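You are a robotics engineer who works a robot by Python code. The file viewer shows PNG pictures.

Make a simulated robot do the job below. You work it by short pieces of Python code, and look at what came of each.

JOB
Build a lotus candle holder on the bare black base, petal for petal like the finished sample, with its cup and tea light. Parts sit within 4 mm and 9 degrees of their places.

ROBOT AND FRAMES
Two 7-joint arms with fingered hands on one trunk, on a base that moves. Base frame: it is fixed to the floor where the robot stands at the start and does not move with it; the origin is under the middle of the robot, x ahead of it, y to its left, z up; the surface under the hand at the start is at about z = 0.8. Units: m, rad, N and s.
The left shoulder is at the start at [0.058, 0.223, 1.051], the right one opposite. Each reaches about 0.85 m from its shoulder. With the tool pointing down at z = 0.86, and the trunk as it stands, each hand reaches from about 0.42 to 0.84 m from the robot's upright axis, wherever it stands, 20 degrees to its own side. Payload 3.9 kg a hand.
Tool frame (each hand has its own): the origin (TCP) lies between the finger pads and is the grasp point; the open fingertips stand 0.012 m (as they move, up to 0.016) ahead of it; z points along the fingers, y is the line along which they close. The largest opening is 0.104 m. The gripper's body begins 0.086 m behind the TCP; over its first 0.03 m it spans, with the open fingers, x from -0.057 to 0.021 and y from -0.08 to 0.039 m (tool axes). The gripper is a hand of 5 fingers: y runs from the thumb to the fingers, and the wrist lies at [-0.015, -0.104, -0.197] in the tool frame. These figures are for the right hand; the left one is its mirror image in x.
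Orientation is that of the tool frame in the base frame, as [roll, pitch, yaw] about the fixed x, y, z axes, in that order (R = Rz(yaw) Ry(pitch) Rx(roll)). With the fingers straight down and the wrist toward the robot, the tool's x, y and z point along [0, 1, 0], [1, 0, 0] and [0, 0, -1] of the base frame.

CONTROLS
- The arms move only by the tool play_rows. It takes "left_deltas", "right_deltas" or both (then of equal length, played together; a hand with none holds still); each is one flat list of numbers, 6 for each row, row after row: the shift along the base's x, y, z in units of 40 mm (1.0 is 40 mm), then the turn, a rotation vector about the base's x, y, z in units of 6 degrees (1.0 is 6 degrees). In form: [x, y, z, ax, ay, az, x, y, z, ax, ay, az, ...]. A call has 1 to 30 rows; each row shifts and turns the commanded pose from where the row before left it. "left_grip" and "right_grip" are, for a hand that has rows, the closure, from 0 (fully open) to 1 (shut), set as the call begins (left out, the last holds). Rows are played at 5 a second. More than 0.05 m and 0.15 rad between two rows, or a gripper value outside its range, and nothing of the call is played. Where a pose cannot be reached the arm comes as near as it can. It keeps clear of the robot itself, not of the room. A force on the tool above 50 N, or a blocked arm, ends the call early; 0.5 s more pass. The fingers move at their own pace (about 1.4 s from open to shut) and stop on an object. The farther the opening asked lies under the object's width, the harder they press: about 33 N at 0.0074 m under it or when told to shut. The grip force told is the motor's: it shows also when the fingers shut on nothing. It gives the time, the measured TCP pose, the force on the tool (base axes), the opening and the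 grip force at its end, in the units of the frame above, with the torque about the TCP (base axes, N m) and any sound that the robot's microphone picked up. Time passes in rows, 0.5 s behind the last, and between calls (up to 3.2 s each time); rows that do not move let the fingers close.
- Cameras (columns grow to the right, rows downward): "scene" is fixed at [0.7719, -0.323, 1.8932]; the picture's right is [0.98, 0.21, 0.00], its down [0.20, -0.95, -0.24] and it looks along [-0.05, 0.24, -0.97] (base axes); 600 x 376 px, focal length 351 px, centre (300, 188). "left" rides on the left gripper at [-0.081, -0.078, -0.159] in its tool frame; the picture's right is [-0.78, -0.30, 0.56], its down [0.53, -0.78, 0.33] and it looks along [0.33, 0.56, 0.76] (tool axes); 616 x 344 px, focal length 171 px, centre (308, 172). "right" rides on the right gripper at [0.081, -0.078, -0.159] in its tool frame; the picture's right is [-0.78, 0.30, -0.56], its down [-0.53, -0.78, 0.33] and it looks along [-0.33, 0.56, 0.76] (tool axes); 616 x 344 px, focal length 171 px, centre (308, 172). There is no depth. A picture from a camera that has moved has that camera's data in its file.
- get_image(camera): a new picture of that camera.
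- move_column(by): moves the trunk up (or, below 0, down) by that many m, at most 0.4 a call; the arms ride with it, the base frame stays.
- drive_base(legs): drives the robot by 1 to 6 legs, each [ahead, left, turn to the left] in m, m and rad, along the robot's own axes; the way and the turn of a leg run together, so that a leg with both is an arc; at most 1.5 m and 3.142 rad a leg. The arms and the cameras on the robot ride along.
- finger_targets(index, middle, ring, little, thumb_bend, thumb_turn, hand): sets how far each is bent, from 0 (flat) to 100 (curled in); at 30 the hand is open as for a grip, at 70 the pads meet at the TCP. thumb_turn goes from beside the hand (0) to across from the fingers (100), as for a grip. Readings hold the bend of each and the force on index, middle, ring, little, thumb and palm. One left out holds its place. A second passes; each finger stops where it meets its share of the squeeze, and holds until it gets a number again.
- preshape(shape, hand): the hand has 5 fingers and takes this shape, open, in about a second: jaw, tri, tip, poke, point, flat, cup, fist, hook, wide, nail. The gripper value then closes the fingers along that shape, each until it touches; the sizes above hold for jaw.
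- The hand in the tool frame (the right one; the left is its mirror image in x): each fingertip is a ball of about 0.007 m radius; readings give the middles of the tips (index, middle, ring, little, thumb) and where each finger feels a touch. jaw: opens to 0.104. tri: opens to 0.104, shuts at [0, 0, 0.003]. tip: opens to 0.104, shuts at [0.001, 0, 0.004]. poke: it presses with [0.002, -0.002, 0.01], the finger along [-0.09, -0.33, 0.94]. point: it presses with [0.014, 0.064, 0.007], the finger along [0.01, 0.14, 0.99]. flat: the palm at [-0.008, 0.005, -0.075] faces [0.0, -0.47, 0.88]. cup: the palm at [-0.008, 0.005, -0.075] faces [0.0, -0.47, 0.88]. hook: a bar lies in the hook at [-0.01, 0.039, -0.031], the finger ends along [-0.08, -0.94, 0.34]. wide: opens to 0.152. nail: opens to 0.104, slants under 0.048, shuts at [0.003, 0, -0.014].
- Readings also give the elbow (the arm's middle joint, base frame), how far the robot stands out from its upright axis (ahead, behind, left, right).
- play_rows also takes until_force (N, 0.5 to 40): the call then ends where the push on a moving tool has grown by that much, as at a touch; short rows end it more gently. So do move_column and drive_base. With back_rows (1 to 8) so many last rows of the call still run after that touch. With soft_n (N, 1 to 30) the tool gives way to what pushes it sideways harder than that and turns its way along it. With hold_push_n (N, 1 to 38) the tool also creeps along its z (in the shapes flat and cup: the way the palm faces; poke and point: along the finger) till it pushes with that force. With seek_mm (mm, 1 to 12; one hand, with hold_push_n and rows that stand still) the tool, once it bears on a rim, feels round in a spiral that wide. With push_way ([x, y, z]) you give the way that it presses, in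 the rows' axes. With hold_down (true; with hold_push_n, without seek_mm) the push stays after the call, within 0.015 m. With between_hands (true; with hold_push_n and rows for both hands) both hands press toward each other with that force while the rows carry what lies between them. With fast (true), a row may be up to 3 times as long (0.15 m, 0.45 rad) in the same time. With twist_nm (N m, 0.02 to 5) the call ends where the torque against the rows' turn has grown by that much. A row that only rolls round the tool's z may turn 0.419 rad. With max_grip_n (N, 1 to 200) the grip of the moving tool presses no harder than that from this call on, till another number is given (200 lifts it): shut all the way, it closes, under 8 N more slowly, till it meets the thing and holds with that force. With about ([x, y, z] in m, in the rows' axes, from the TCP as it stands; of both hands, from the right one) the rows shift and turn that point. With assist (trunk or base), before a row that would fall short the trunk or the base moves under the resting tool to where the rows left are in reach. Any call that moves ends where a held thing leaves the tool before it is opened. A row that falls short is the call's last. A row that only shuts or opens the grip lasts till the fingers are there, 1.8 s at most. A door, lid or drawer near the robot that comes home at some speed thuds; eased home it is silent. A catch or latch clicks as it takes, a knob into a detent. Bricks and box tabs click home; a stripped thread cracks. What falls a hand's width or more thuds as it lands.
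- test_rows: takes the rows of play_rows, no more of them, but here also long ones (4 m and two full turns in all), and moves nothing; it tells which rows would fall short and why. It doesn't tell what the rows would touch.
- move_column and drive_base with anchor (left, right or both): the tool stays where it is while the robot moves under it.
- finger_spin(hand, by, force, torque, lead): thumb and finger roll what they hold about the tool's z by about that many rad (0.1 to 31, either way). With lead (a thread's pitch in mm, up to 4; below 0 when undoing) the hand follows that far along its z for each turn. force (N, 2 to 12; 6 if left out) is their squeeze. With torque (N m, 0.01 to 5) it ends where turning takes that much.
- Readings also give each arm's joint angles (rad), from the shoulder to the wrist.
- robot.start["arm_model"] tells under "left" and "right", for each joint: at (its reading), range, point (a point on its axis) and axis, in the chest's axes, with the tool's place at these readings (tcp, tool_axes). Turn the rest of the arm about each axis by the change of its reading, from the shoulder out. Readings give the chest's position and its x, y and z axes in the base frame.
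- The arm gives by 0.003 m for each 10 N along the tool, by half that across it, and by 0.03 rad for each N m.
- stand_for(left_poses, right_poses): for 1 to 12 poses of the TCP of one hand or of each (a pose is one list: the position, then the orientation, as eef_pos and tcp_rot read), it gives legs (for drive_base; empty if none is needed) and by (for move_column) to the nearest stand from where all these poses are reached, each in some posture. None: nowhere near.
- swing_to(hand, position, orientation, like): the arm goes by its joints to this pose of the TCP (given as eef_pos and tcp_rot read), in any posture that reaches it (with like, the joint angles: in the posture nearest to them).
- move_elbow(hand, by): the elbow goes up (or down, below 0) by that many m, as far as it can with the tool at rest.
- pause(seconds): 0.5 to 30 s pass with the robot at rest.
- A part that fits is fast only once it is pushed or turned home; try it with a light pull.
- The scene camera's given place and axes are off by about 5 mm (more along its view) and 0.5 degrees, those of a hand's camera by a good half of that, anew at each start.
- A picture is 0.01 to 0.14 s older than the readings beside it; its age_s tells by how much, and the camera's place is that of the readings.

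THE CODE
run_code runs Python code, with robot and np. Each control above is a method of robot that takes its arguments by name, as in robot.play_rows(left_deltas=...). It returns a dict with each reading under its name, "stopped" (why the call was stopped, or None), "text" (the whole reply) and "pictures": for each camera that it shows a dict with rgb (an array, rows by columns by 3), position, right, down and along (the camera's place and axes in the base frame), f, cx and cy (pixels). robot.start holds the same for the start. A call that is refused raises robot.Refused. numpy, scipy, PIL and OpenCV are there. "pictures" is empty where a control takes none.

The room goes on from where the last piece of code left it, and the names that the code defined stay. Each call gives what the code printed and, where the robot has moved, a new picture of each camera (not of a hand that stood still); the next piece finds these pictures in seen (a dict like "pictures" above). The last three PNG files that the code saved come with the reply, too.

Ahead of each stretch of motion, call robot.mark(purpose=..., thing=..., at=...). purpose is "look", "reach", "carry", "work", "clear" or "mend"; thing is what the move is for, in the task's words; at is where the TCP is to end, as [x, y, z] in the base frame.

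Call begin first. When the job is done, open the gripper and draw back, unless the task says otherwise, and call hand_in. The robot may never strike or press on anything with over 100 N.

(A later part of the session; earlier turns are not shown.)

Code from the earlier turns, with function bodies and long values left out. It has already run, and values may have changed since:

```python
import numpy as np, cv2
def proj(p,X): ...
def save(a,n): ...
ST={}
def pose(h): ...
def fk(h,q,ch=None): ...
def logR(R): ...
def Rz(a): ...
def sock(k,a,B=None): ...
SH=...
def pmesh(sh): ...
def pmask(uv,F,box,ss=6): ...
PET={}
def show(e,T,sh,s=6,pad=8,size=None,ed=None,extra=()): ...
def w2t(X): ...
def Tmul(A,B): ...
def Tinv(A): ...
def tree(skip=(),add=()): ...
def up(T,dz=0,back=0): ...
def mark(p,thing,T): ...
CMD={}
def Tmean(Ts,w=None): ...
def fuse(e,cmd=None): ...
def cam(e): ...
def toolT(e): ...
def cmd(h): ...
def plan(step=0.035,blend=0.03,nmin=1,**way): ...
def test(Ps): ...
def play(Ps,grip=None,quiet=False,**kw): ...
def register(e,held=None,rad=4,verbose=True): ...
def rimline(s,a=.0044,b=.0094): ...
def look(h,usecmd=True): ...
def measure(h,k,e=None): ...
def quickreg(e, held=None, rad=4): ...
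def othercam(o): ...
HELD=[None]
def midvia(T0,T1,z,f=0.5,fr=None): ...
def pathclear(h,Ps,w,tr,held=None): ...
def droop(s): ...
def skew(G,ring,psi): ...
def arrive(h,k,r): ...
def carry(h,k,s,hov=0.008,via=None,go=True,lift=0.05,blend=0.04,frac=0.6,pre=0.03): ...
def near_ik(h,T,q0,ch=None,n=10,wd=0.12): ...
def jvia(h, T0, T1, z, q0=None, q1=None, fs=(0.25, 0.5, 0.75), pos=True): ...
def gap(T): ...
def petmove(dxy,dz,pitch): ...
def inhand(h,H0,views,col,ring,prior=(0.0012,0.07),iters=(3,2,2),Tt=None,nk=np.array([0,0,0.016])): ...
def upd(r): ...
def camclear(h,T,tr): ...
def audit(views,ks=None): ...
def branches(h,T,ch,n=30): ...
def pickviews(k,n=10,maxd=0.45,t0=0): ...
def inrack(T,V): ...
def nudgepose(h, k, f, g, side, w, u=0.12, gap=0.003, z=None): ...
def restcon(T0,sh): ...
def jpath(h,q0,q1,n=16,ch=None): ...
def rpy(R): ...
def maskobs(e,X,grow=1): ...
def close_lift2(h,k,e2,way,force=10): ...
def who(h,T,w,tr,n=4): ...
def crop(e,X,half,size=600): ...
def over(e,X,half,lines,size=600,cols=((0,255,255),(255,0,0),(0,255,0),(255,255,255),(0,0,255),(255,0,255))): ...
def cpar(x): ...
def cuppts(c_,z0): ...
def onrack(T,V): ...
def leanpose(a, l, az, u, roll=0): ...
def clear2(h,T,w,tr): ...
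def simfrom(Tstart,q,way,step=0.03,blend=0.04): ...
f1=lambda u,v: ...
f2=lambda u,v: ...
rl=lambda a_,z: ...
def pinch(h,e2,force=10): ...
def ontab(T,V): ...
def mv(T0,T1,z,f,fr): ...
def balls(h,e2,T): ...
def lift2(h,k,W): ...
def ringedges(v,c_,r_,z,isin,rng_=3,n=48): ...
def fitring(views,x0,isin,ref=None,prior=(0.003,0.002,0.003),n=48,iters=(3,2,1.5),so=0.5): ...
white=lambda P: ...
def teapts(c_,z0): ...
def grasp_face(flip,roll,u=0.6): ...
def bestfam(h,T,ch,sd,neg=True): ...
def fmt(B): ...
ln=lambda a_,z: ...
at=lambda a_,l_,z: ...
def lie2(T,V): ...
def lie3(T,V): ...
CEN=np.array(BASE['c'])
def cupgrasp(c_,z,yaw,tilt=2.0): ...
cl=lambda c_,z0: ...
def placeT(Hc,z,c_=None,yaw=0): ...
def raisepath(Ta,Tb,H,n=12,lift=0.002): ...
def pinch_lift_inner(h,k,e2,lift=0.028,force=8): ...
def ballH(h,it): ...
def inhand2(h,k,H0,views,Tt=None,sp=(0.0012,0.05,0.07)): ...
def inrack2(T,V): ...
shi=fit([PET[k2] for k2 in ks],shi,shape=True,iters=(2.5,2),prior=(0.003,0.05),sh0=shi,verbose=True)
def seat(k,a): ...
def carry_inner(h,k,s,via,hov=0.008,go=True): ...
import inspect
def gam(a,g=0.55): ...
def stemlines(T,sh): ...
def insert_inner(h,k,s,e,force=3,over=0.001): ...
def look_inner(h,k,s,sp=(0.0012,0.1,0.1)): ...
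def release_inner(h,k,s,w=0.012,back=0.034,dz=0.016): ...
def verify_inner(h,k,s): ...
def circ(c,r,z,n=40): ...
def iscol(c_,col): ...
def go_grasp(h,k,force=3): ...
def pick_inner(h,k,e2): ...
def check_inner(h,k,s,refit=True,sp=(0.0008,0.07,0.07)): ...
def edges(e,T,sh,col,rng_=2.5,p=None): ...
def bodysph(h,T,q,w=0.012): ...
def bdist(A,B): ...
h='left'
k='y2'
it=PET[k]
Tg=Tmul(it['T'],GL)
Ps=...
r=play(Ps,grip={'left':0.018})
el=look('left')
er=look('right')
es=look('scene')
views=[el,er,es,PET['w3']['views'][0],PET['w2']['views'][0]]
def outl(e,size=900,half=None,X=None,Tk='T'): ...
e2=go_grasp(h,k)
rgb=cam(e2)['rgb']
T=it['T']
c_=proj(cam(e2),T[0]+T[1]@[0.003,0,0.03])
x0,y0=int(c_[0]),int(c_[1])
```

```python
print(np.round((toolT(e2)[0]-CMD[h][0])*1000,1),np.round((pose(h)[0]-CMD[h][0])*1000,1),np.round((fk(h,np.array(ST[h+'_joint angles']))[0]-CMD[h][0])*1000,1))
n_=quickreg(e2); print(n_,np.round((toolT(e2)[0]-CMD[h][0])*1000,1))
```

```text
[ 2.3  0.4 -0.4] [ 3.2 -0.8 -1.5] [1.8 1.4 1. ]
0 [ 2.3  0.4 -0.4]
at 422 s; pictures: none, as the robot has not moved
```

```python
CMD[h]=(CMD[h][0]+[0.0028,0.0003,-0.0006],CMD[h][1]); fuse(e2,CMD[h])
_iscolW=iscol
def iscol(c_,col):
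    if col=='yellow':
        r,g,b=c_[...,0],c_[...,1],c_[...,2]; return (r>b*2.4+4)&(g>b*1.8)&(r>85)&(r>g*1.12)
    return _iscolW(c_,col)
def pick_inner(h,k,e2):
    it=PET[k]; e3=pinch_lift_inner(h,k,e2); H0=it['H']; H1=ballH(h,it); H2=inhand2(h,k,H1,[e3]); it['H']=H1; it['H2']=H2; Tt=toolT(e3); HELD[0]=dict(T=Tmul(Tt,H1),ring='i')
    print(' H1 vs planned',np.round((H1[0]-H0[0])*1000,1),np.round(np.degrees(logR(H0[1].T@H1[1])),1))
    save(np.hstack([gam(show(e3,Tmul(Tt,x_),shi,size=700,pad=8,ed=edges(e3,Tmul(Tt,x_),shi,it['col'])),0.8) for x_ in(H1,H2)]),'a.png'); return e3
e3=pick_inner(h,k,e2)
```

```text
closed w 0.0 gf 8.1 [7.2, 0.0, 0.0, 0.1, 7.2, 0.0] [-0.6, 0.6, 0.5] touch [[-0.0007, 0.004, 0.0039], None, None, None, [0.0002, -0.0002, 0.0031]]
 lifted None gf 7.7 [7.1, 0.0, 0.0, 0.0, 7.2, 0.0] [0.5, -0.1, 0.1] [[-0.0003, 0.0037, 0.0052], None, None, None, [-0.0003, -0.0002, 0.0027]] [[-0.0012, 0.0079, 0.004], [-0.0001, -0.0045, 0.0034]]
 ball line [-0.088  0.995  0.048] mid [-0.6  1.7  3.7] pinch pt [-0.9  1.7  3.6]
 in hand: stem end [ 0.4  8.3 55.6] change [2.  0.2 0.3] rot change (petal axes) [ 2.5 -0.1 -0.4] [23] rms 0.49 sd [0.4 0.2 0.7] [0.6 1.1 1.5]
 H1 vs planned [-0.8 -0.8  0.5] [-1.6  2.8 -4.8]
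at 425 s; pictures: scene, left, a.png
```

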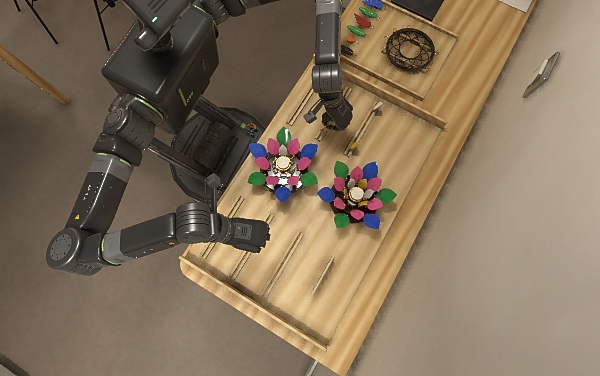

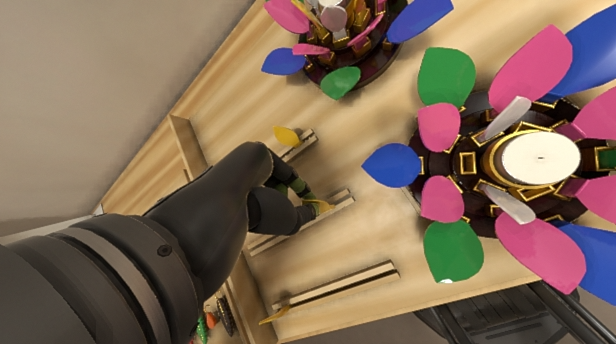

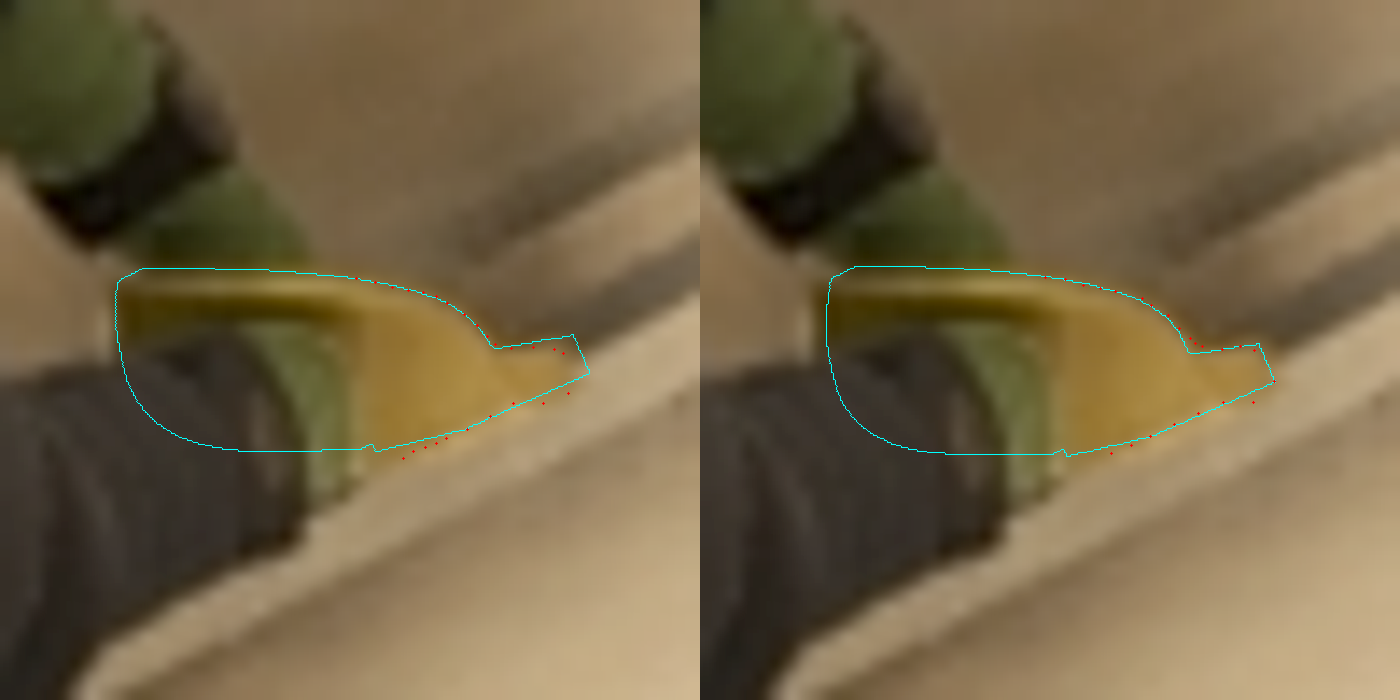

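```python
it['H']=Tmean([it['H'],it['H2']]); s=('i',60); Tpl=Tmul(seat(*s),Tinv(it['H'])); T0=CMD[h]
via=[midvia(T0,Tpl,0.98,0.1,0.15),midvia(T0,Tpl,1.0,0.65,0.8)]
carry_inner(h,k,s,via,go=False)
```

```text
14 every row is in reach
hand 63 70 88 98 94 90 87 86 86 79 63 44 31 24 (w2)
  petal 28 54 59 62 59 53 48 44 42 37 30 13 6 5
  arm min 184 end 184 q [2.26, -0.03, -1.89, 1.51, 1.89, -1.6, 2.46] elbow z 1.207 | seated   5 tea    19 tea
at 425 s; pictures: scene
```

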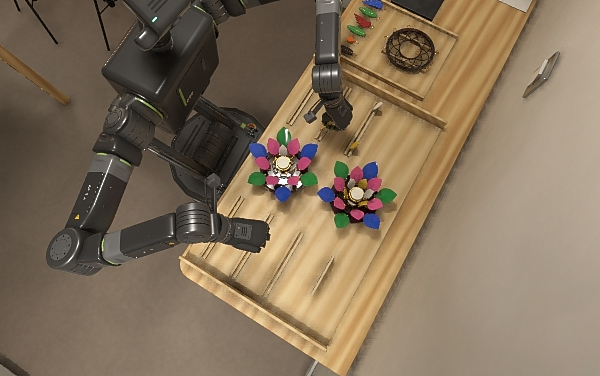

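```python
via=[midvia(T0,Tpl,0.97,0.1,0.15),midvia(T0,Tpl,0.988,0.65,0.8)]
e=carry_inner(h,k,s,via)
```

```text
14 every row is in reach
hand 63 69 84 90 85 80 76 75 75 70 59 44 31 24 (w2)
  petal 27 53 55 55 50 47 40 35 32 29 27 13 6 5
  arm min 184 end 184 q [2.26, -0.03, -1.88, 1.51, 1.89, -1.61, 2.46] elbow z 1.206 | seated   5 tea    19 tea   
left t 428.1 stop: None pos [0.6649, 0.02, 0.9227] F [-0.1, 0.4, -0.2] w 0.0 gf 8.2 ff [7.2, 0.1, 0.0, 0.1, 7.3, 0.0] q [2.255, -0.021, -1.878, 1.525, 1.881, -1.611, 2.466]
    left joints allow a turn about the tool's z of: [5.061, -1.222]
   err mm [-2.3 -0.8  0. ] deg [ 0.14 -0.01 -0.06]
[[-0.0013, 0.0036, 0.0045], None, None, None, [-0.0007, 0.0001, 0.0027]] [[-0.0012, 0.0079, 0.004], [-0.0001, -0.0045, 0.0034]]
 in hand: stem end [-0.9  6.9 56.2] change [-0.3 -1.3  0.7] rot change (petal axes) [-0.2  1.5  6.5] [25, 35, 0] rms 0.89 sd [0.2 0.2 0.3] [0.5 0.6 1.9]
 stem end in socket frame [-2.7 -0.1  7.5] [-0.2  1.5  6.4] socks 1 other cam reg True
at 428 s; pictures: scene, left, a.png
```

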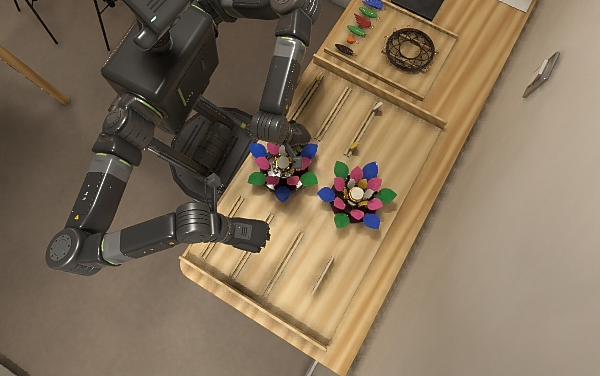

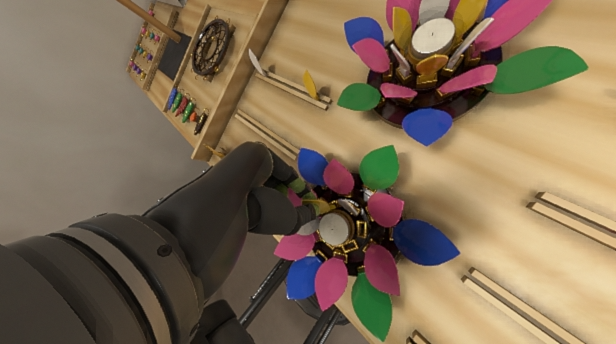

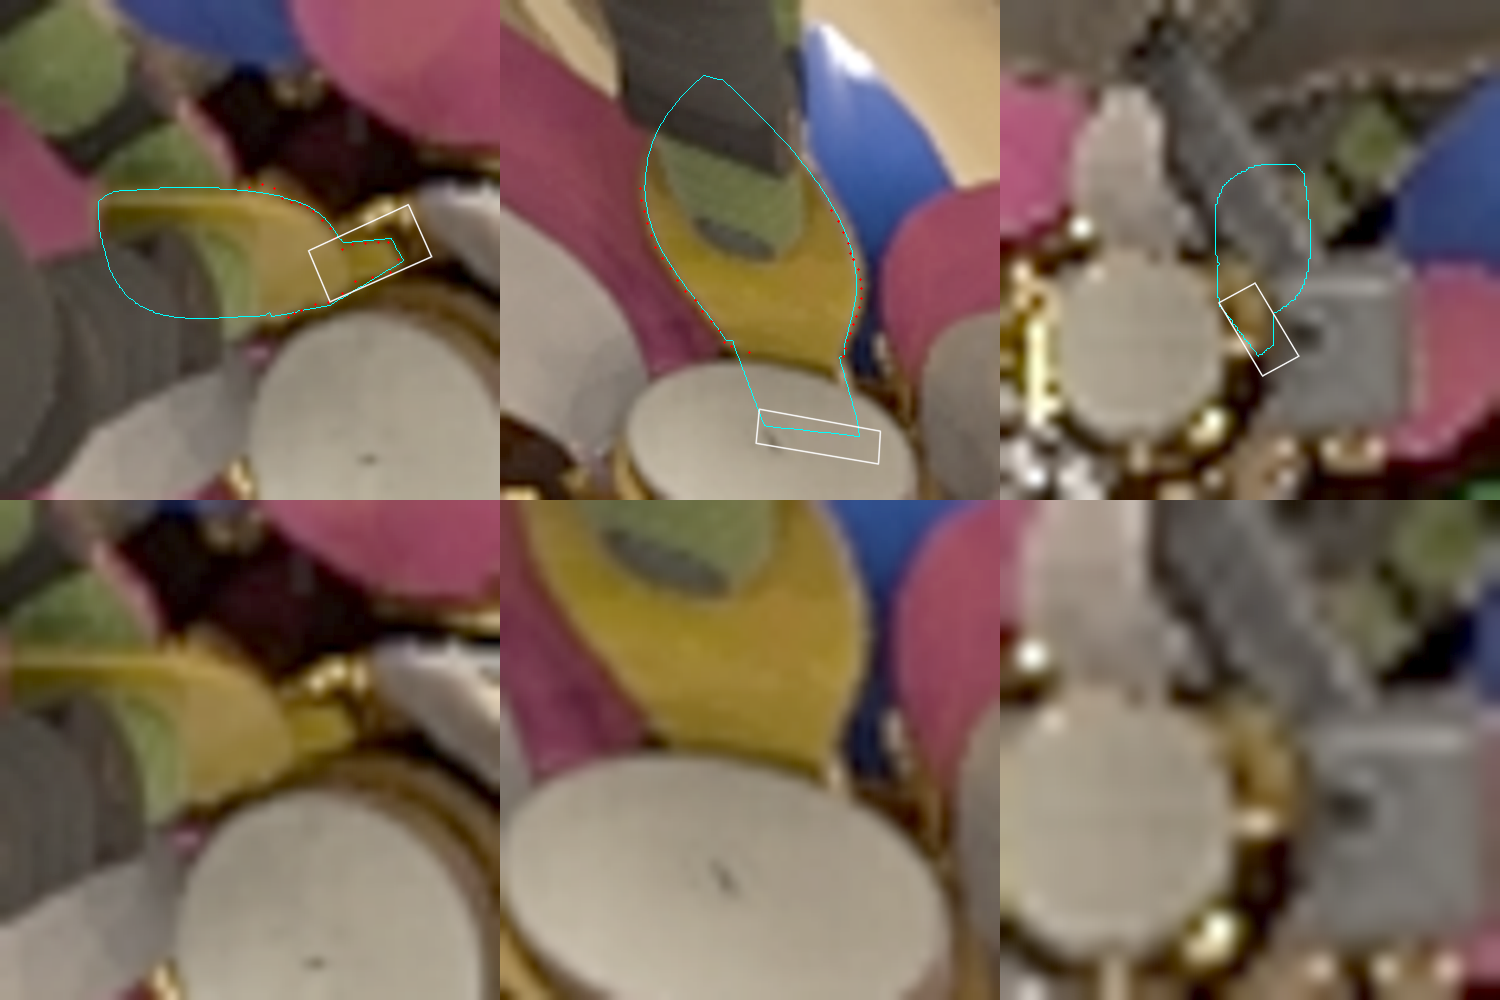

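```python
def bigview(e,T,s,half=30,size=780,g=0.65):
    X=T[0]+T[1]@[0,0,0.006]-sock(*s)[1][:,0]*0.012
    ls=[rimline(('i',a)) for a in(0,60,120,180,-60,-120)]+[circ(CEN,0.0188,0.8898)]
    a,box,k_=crop(e,X,half,size); a=gam(a,g); b=a.copy()
    for pl in ls: cv2.polylines(b,[np.round((proj(cam(e),pl)-box[:2])*k_*16).astype(np.int32)],False,(0,255,255),1,cv2.LINE_AA,4)
    for pl in stemlines(T,shi): cv2.polylines(b,[np.round((proj(cam(e),pl)-box[:2])*k_*16).astype(np.int32)],False,(255,0,0),1,cv2.LINE_AA,4)
    return np.hstack([a,b])
Tt=toolT(e); print(np.round((Tt[0]-CMD[h][0])*1000,1),e['socks'].keys(),[np.round(v[0]-proj(cam(e),sock(*kk)[0]),2) for kk,v in e['socks'].items()])
print(np.round(Tmul(Tinv(sock(*s)),Tmul(Tt,it['H0']))[0]*1000,1))
save(bigview(e,Tmul(Tt,it['H']),s),'a.png')
```

```text
[-1.1 -0.7 -0.1] dict_keys([('i', -60)]) [array([ 0.  , -0.25])]
[-1.2  0.3  7.8]
at 428 s; pictures: a.png
```

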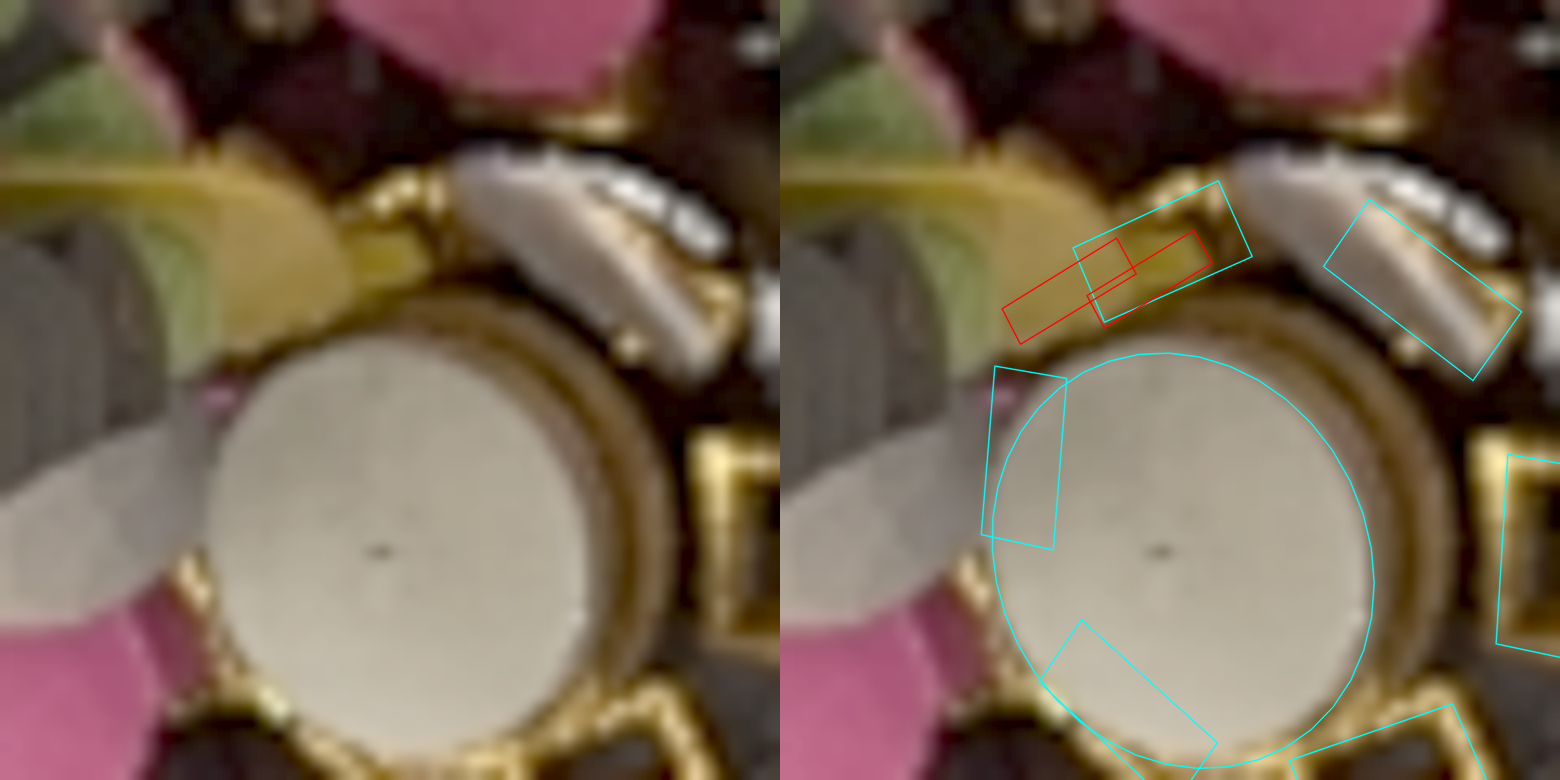

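```python
H=it['H']; it['H']=(H[0],H[1]@Rz(-2.5))
E_=insert_inner(h,k,s,e)
```

```text
None of 12 [0.0, -0.1, 2.0] w 0.0 gf 8.6 [7.2, 0.0, 0.0, 0.0, 7.3, 0.1] []
 unchanged grip: stem end [  0.5  -0.  -12. ] [ 0.1 -0.1  0. ]
 in hand: stem end [-1.6  6.3 56. ] change [-0.7 -0.6 -0.2] rot change (petal axes) [-1.5 -0.3 -0.4] [9, 14, 0] rms 0.81 sd [0.4 0.6 0.7] [2.8 2.2 3. ]
 fitted: stem end [  0.   -0.7 -11.7] [-1.4 -0.4 -0.4]
at 431 s; pictures: scene, left, a.png
```

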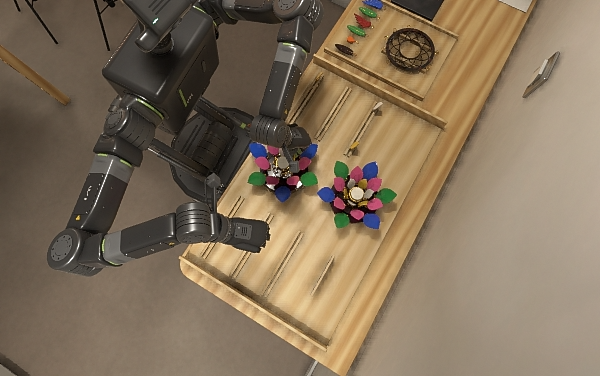

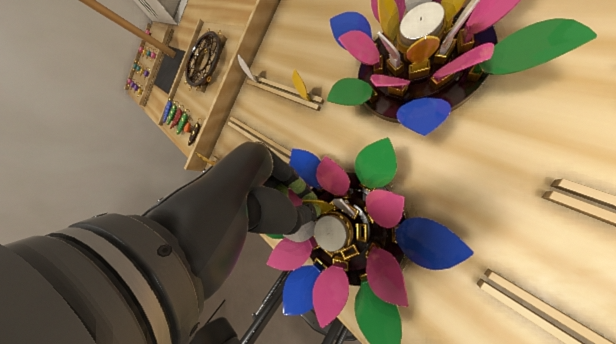

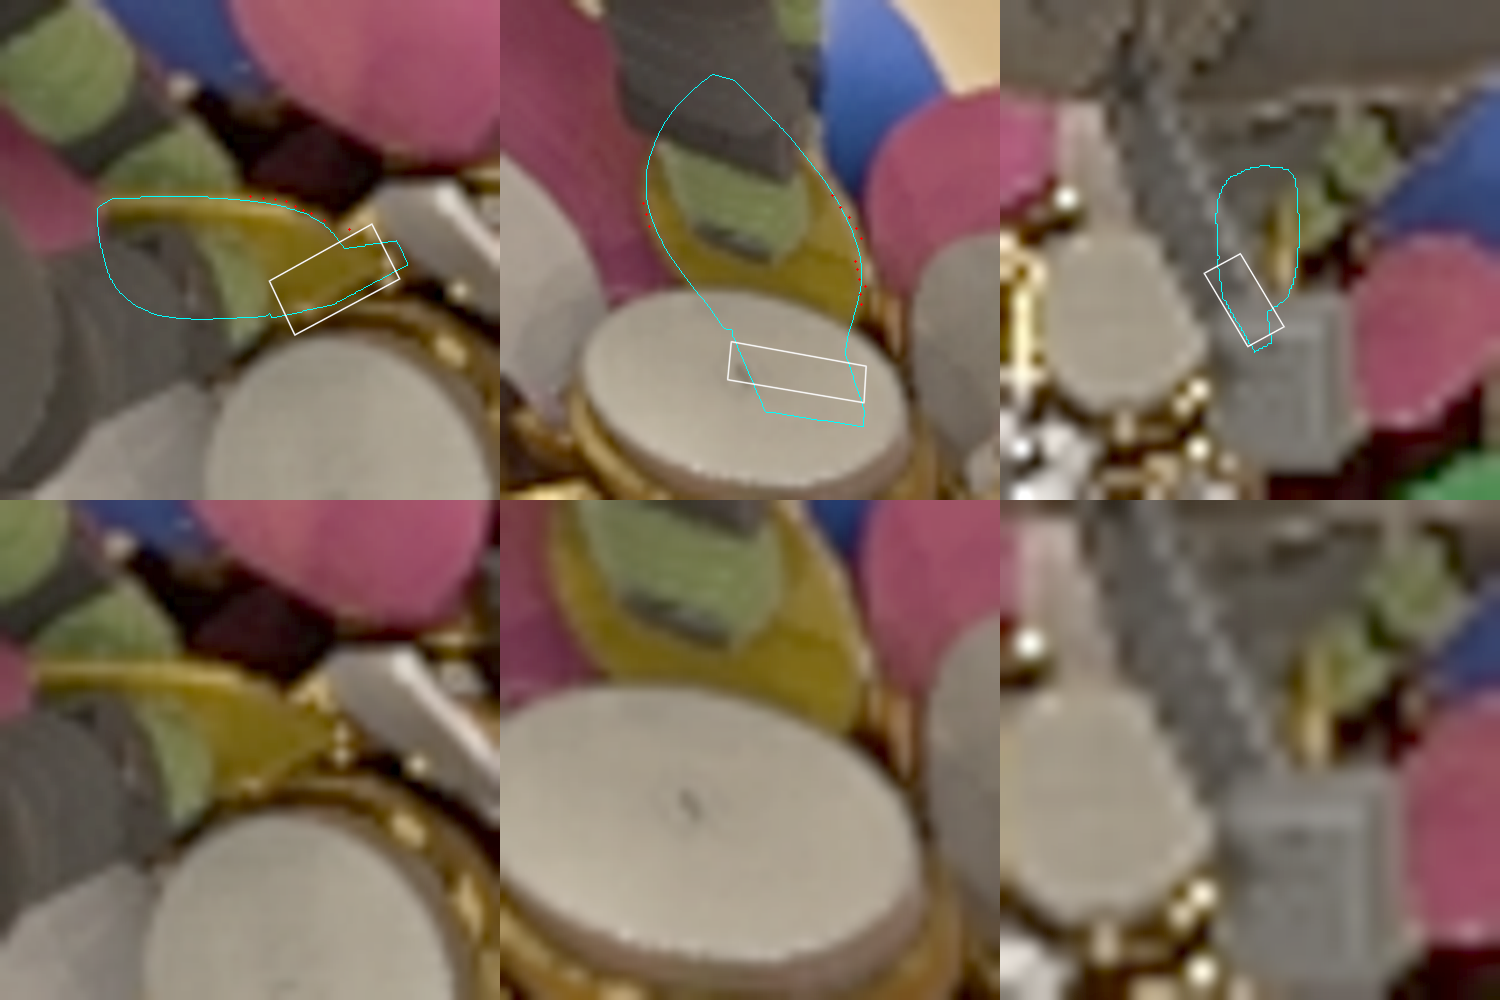

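```python
e=release_inner(h,k,s)
def plan_reach(h,k,zs=(0.985,0.98)):
    it=PET[k]; Tg=Tmul(it['T'],it['G']); Tpre=up(Tg,0,0.04); T0=CMD[h]
    Ps=plan(blend=0.035,**{h:[midvia(T0,Tpre,zs[0],0.15,0.1),midvia(T0,Tpre,zs[1],0.7,0.8),up(Tg,0.01,0.06),Tpre]}); print(len(Ps[h]),test(Ps)); print(pathclear(h,Ps[h],0.018,tree([]))); return Ps,Tg
Ps,Tg=plan_reach(h,'y1',(0.975,0.965))
```

```text
opened 0.01 [0.4, -0.4, 0.1] [0.1, 0.1, 0.0, 0.0, 0.0, 0.1]
left t 434.0 stop: None pos [0.6746, 0.0263, 0.9524] F [-0.3, -0.4, 0.5] w 0.01 gf 0.1 ff [0.0, 0.0, 0.1, 0.1, 0.0, 0.1] q [2.283, 0.005, -1.817, 1.504, 1.859, -1.691, 2.367]
    left joints allow a turn about the tool's z of: [4.712, -1.222]
 placed y2 ('i', 60) [  0.7  -0.  -12. ] [-0.3  3.4  1.6] [38, 45, 0]
13 every row is in reach
hand 34 51 60 67 70 77 76 77 69 52 40 25 20 (y2)
  arm min 188 end 188 q [1.98, 0.25, -1.77, 1.02, 1.67, -1.38, 0.7] elbow z 1.119
at 434 s; pictures: scene, left, a.png
```

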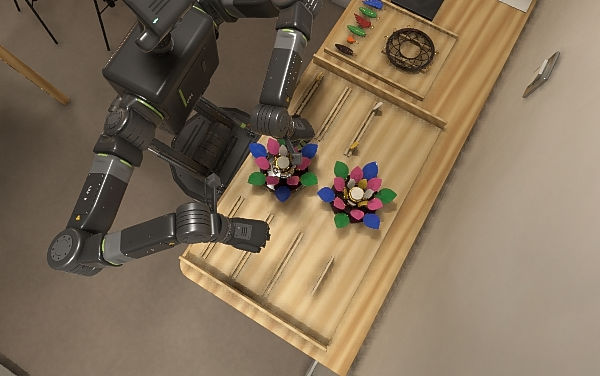

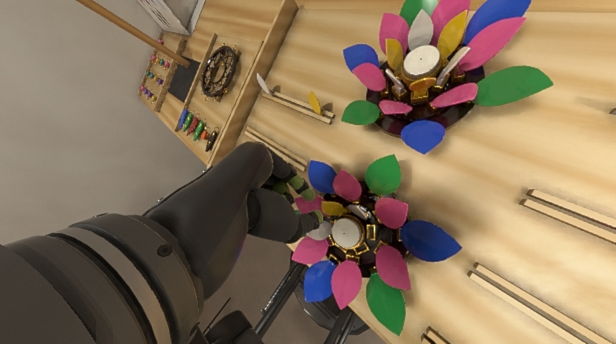

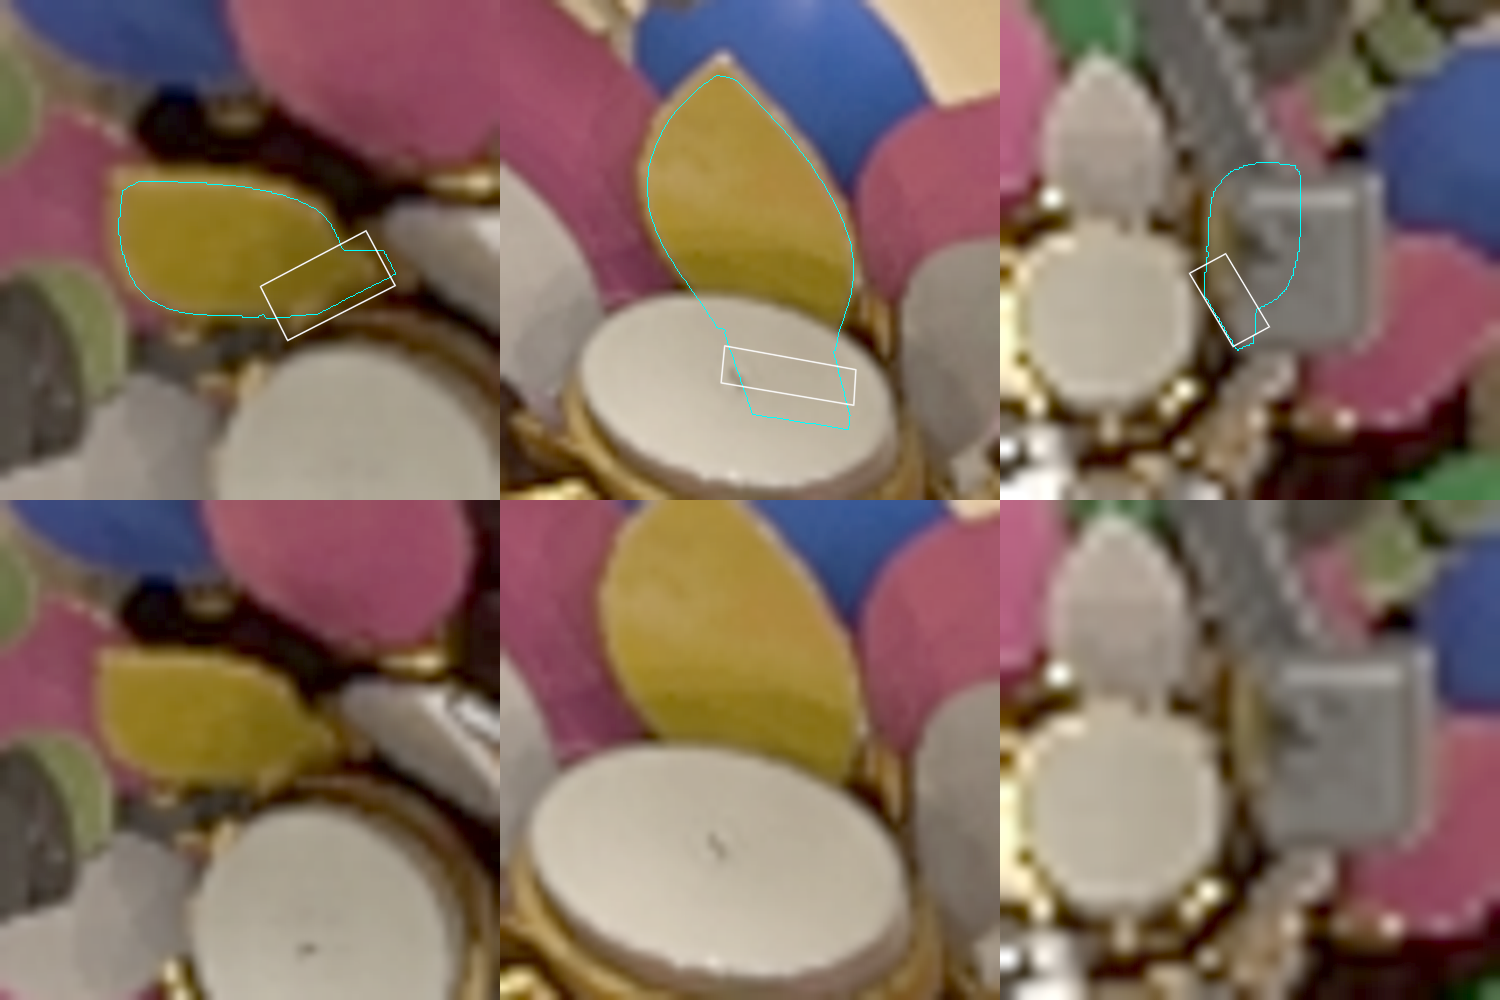

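```python
def do_reach(h,k,Ps,Tg):
    it=PET[k]; mark('reach',it['col']+' petal',Tg); r=play(Ps,grip={h:0.018})
    if r['stopped']: return
    e=measure(h,k); print(w2t(it['T'][0])); T=it['T']; es=look('scene')
    save(np.hstack([show(x_,T,shi,size=600,pad=12,ed=edges(x_,T,shi,it['col'])) for x_ in (e,es)]),'a.png'); return e
k='y1'; it=PET[k]; e=do_reach(h,k,Ps,Tg)
```

```text
left t 437.0 stop: None pos [0.8664, 0.1103, 0.9016] F [0.5, 0.4, 0.8] w 0.0146 gf 0.1 ff [0.0, 0.0, 0.1, 0.0, 0.0, 0.0] q [1.969, 0.251, -1.768, 1.038, 1.665, -1.379, 0.707]
    left joints allow a turn about the tool's z of: [1.047, -1.047]
   err mm [1.  1.5 0.3] deg [ 0.05  0.07 -0.2 ]
 socks 0 []
 was bend [0.84   0.1163 0.8324] dir -17.0 beta 4.5 roll 0.4 zmin 0.8101 stem 0.8101 tip 0.8756
 now bend [0.8394 0.1162 0.8327] dir -17.9 beta 5.0 roll 0.1 zmin 0.8104 stem 0.8104 tip 0.8757 [40, 47, 46, 41, 51, 42, 50, 50, 56, 26, 47, 55, 56, 54, 31] [0.1 0.2 0.2]
[0.1484 0.1756 0.8106]
at 437 s; pictures: scene, left, a.png
```

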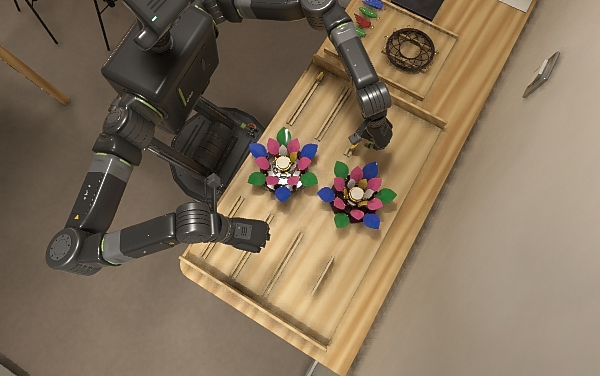

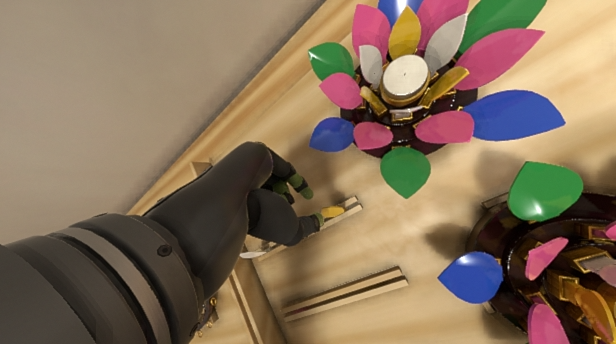

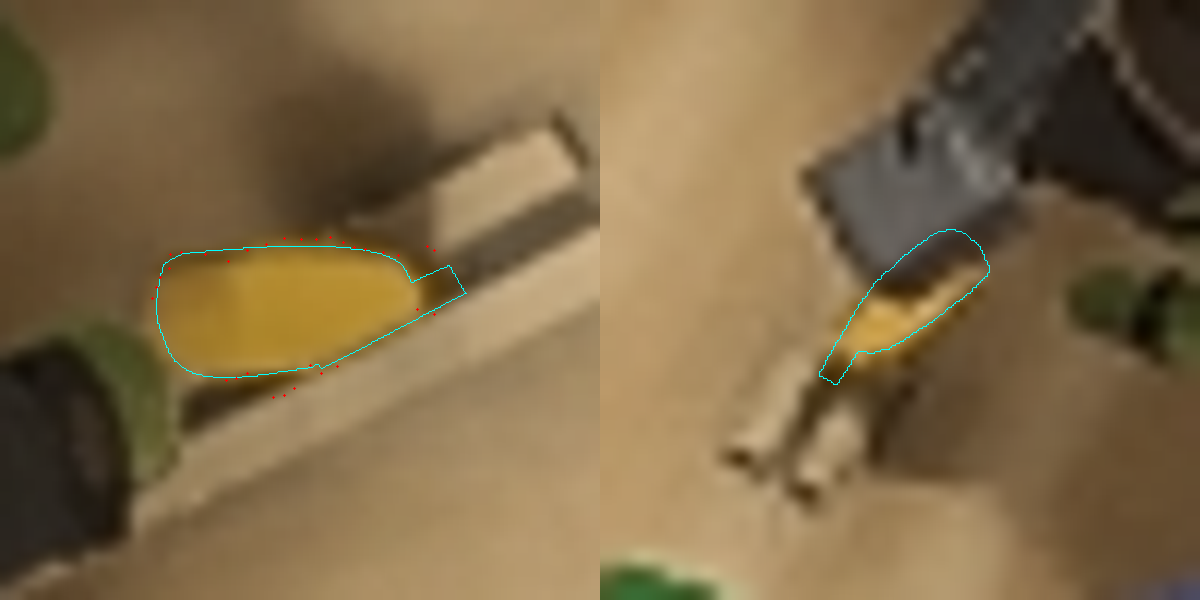

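```python
e2=go_grasp(h,k)
```

```text
left t 439.2 stop: None pos [0.8508, 0.1129, 0.8657] F [0.1, -0.2, 0.1] w 0.0146 gf 0.1 ff [0.0, 0.1, 0.0, 0.0, 0.1, 0.1] q [1.922, 0.297, -1.78, 1.148, 1.623, -1.328, 0.77]
    left joints allow a turn about the tool's z of: [1.222, -1.222]
   err mm [ 0.3 -0.5  1.2] deg [0.11 0.03 0.11]
 ball centres in petal [[23.2, 1.5, 47.4], [-7.8, 1.0, 58.6]]
at 439 s; pictures: scene, left, a.png
```

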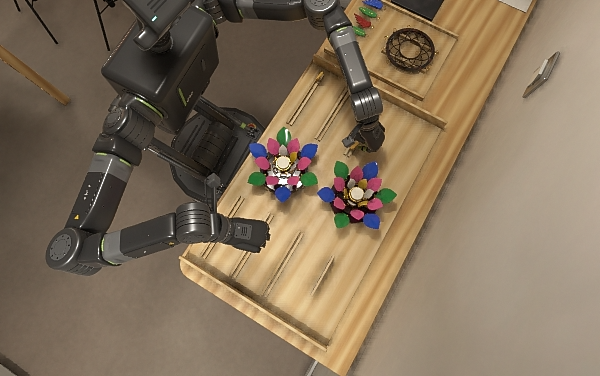

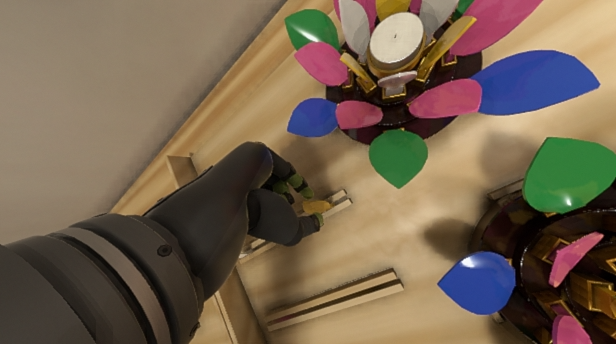

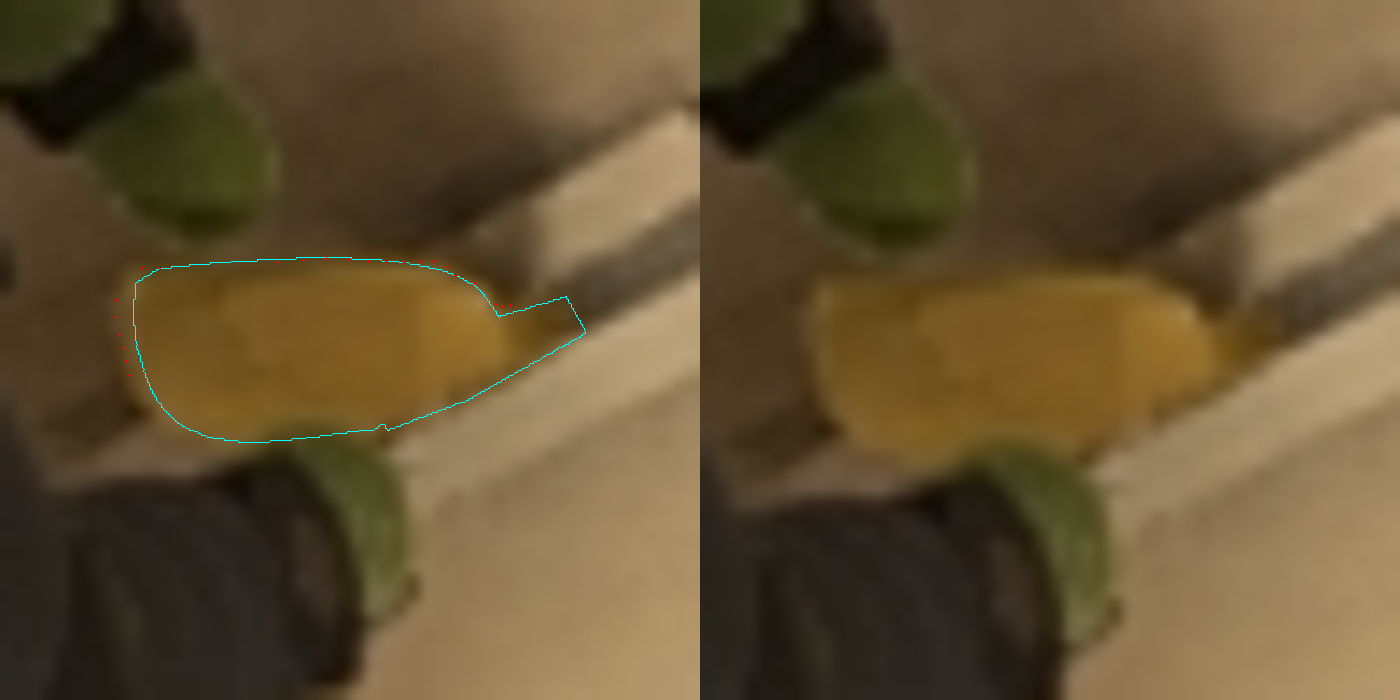

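```python
exec(inspect.getsource(pinch_lift_inner).replace('>0.0012','>0.002'))
e3=pick_inner(h,k,e2)
it['H']=Tmean([it['H'],it['H2']]); s=('i',-60); Tpl=Tmul(seat(*s),Tinv(it['H'])); T0=CMD[h]
via=[midvia(T0,Tpl,0.972,0.1,0.1),midvia(T0,Tpl,0.99,0.65,0.75)]
carry_inner(h,k,s,via,go=False)
```

```text
closed w 0.0001 gf 8.3 [7.5, 0.1, 0.0, 0.0, 7.3, 0.0] [0.5, -0.5, 0.2] touch [[-0.0004, 0.001, 0.0048], None, None, None, [0.0003, -0.0017, 0.003]]
 lifted None gf 7.8 [7.6, 0.0, 0.0, 0.0, 7.6, 0.0] [0.2, 0.8, -0.7] [[-0.0006, 0.0007, 0.0043], None, None, None, [0.0002, -0.0022, 0.0025]] [[-0.0014, 0.0059, 0.0034], [-0.0001, -0.0069, 0.0029]]
 ball line [-0.101  0.994  0.039] mid [-0.8 -0.5  3.2] pinch pt [-1.2 -0.6  4.7]
 in hand: stem end [ 1.3  5.8 56.3] change [ 3.3 -0.5 -0. ] rot change (petal axes) [ 3.   0.9 -0.4] [24] rms 0.50 sd [0.4 0.2 0.7] [0.6 1.1 1.5]
 H1 vs planned [-0.7 -2.8  0.3] [-1.8  2.3 -5.4]
14 every row is in reach
hand 51 64 75 82 85 87 77 70 67 51 45 44 32 25 (w3)
  petal 28 53 62 59 56 55 43 31 26 13 9 13 6 5
  arm min 179 end 179 q [1.99, 0.07, -1.59, 1.5, 1.67, -1.24, 0.42] elbow z 1.132 | seated   7 tea    19 p6
at 442 s; pictures: scene, left, a.png
```

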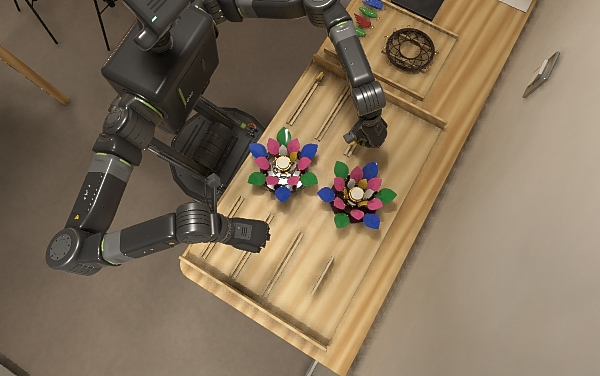

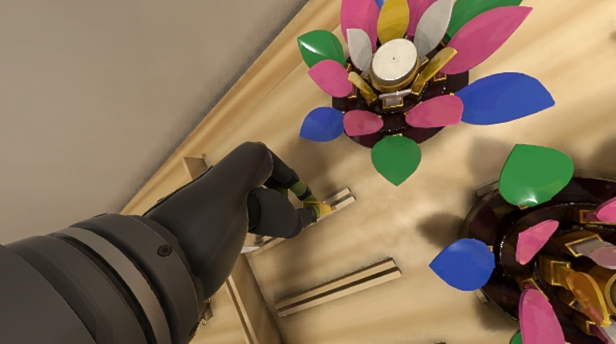

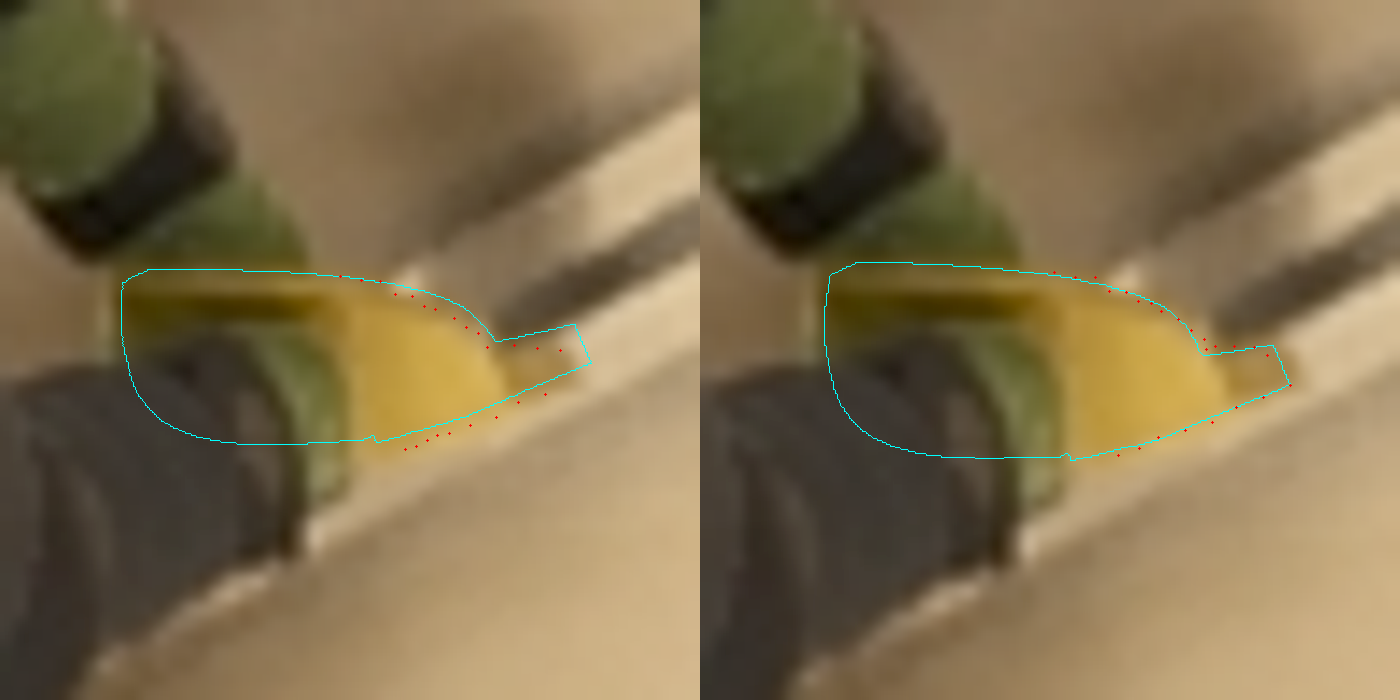

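```python
H=it['H']; it['H']=(H[0]+[0,-0.0008,0.0003],H[1]); Tpl=Tmul(seat(*s),Tinv(it['H']))
via=[midvia(T0,Tpl,0.975,0.1,0.1),midvia(T0,Tpl,1.0,0.55,0.65),(np.r_[Tpl[0][:2]+sock(*s)[1][:2,0]*0.004,0.992],Tpl[1])]
e=carry_inner(h,k,s,via)
if e is not None: save(bigview(e,Tmul(toolT(e),it['H']),s),'b.png')
```

```text
15 every row is in reach
hand 51 64 76 85 91 94 89 82 79 69 70 68 44 32 26 (w3)
  petal 28 53 63 63 61 63 54 42 38 29 27 31 13 6 5
  arm min 179 end 179 q [1.99, 0.07, -1.59, 1.5, 1.67, -1.24, 0.42] elbow z 1.132 | seated   7 tea    18 p6    
left t 445.3 stop: None pos [0.651, -0.0401, 0.922] F [0.0, -0.2, 0.4] w 0.0001 gf 7.5 ff [7.5, 0.0, 0.0, 0.0, 7.6, 0.0] q [2.004, 0.072, -1.597, 1.504, 1.681, -1.236, 0.421]
    left joints allow a turn about the tool's z of: [1.571, -1.396]
   err mm [ 0.3  1.  -1. ] deg [-0.06  0.25 -0.12]
[[-0.0009, 0.001, 0.0037], None, None, None, [-0.0003, -0.0018, 0.0027]] [[-0.0014, 0.0059, 0.0034], [-0.0001, -0.0069, 0.0029]]
 in hand: stem end [ 0.2  4.8 56.2] change [ 0.6 -0.4 -0.5] rot change (petal axes) [0.8 1.5 1.2] [19, 28, 0] rms 0.92 sd [0.3 0.2 0.4] [0.3 0.6 1.3]
 stem end in socket frame [-0.7  0.6  8.1] [0.6 1.5 1.2] socks 2 other cam reg False
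at 445 s; pictures: scene, left, a.png, b.png
```

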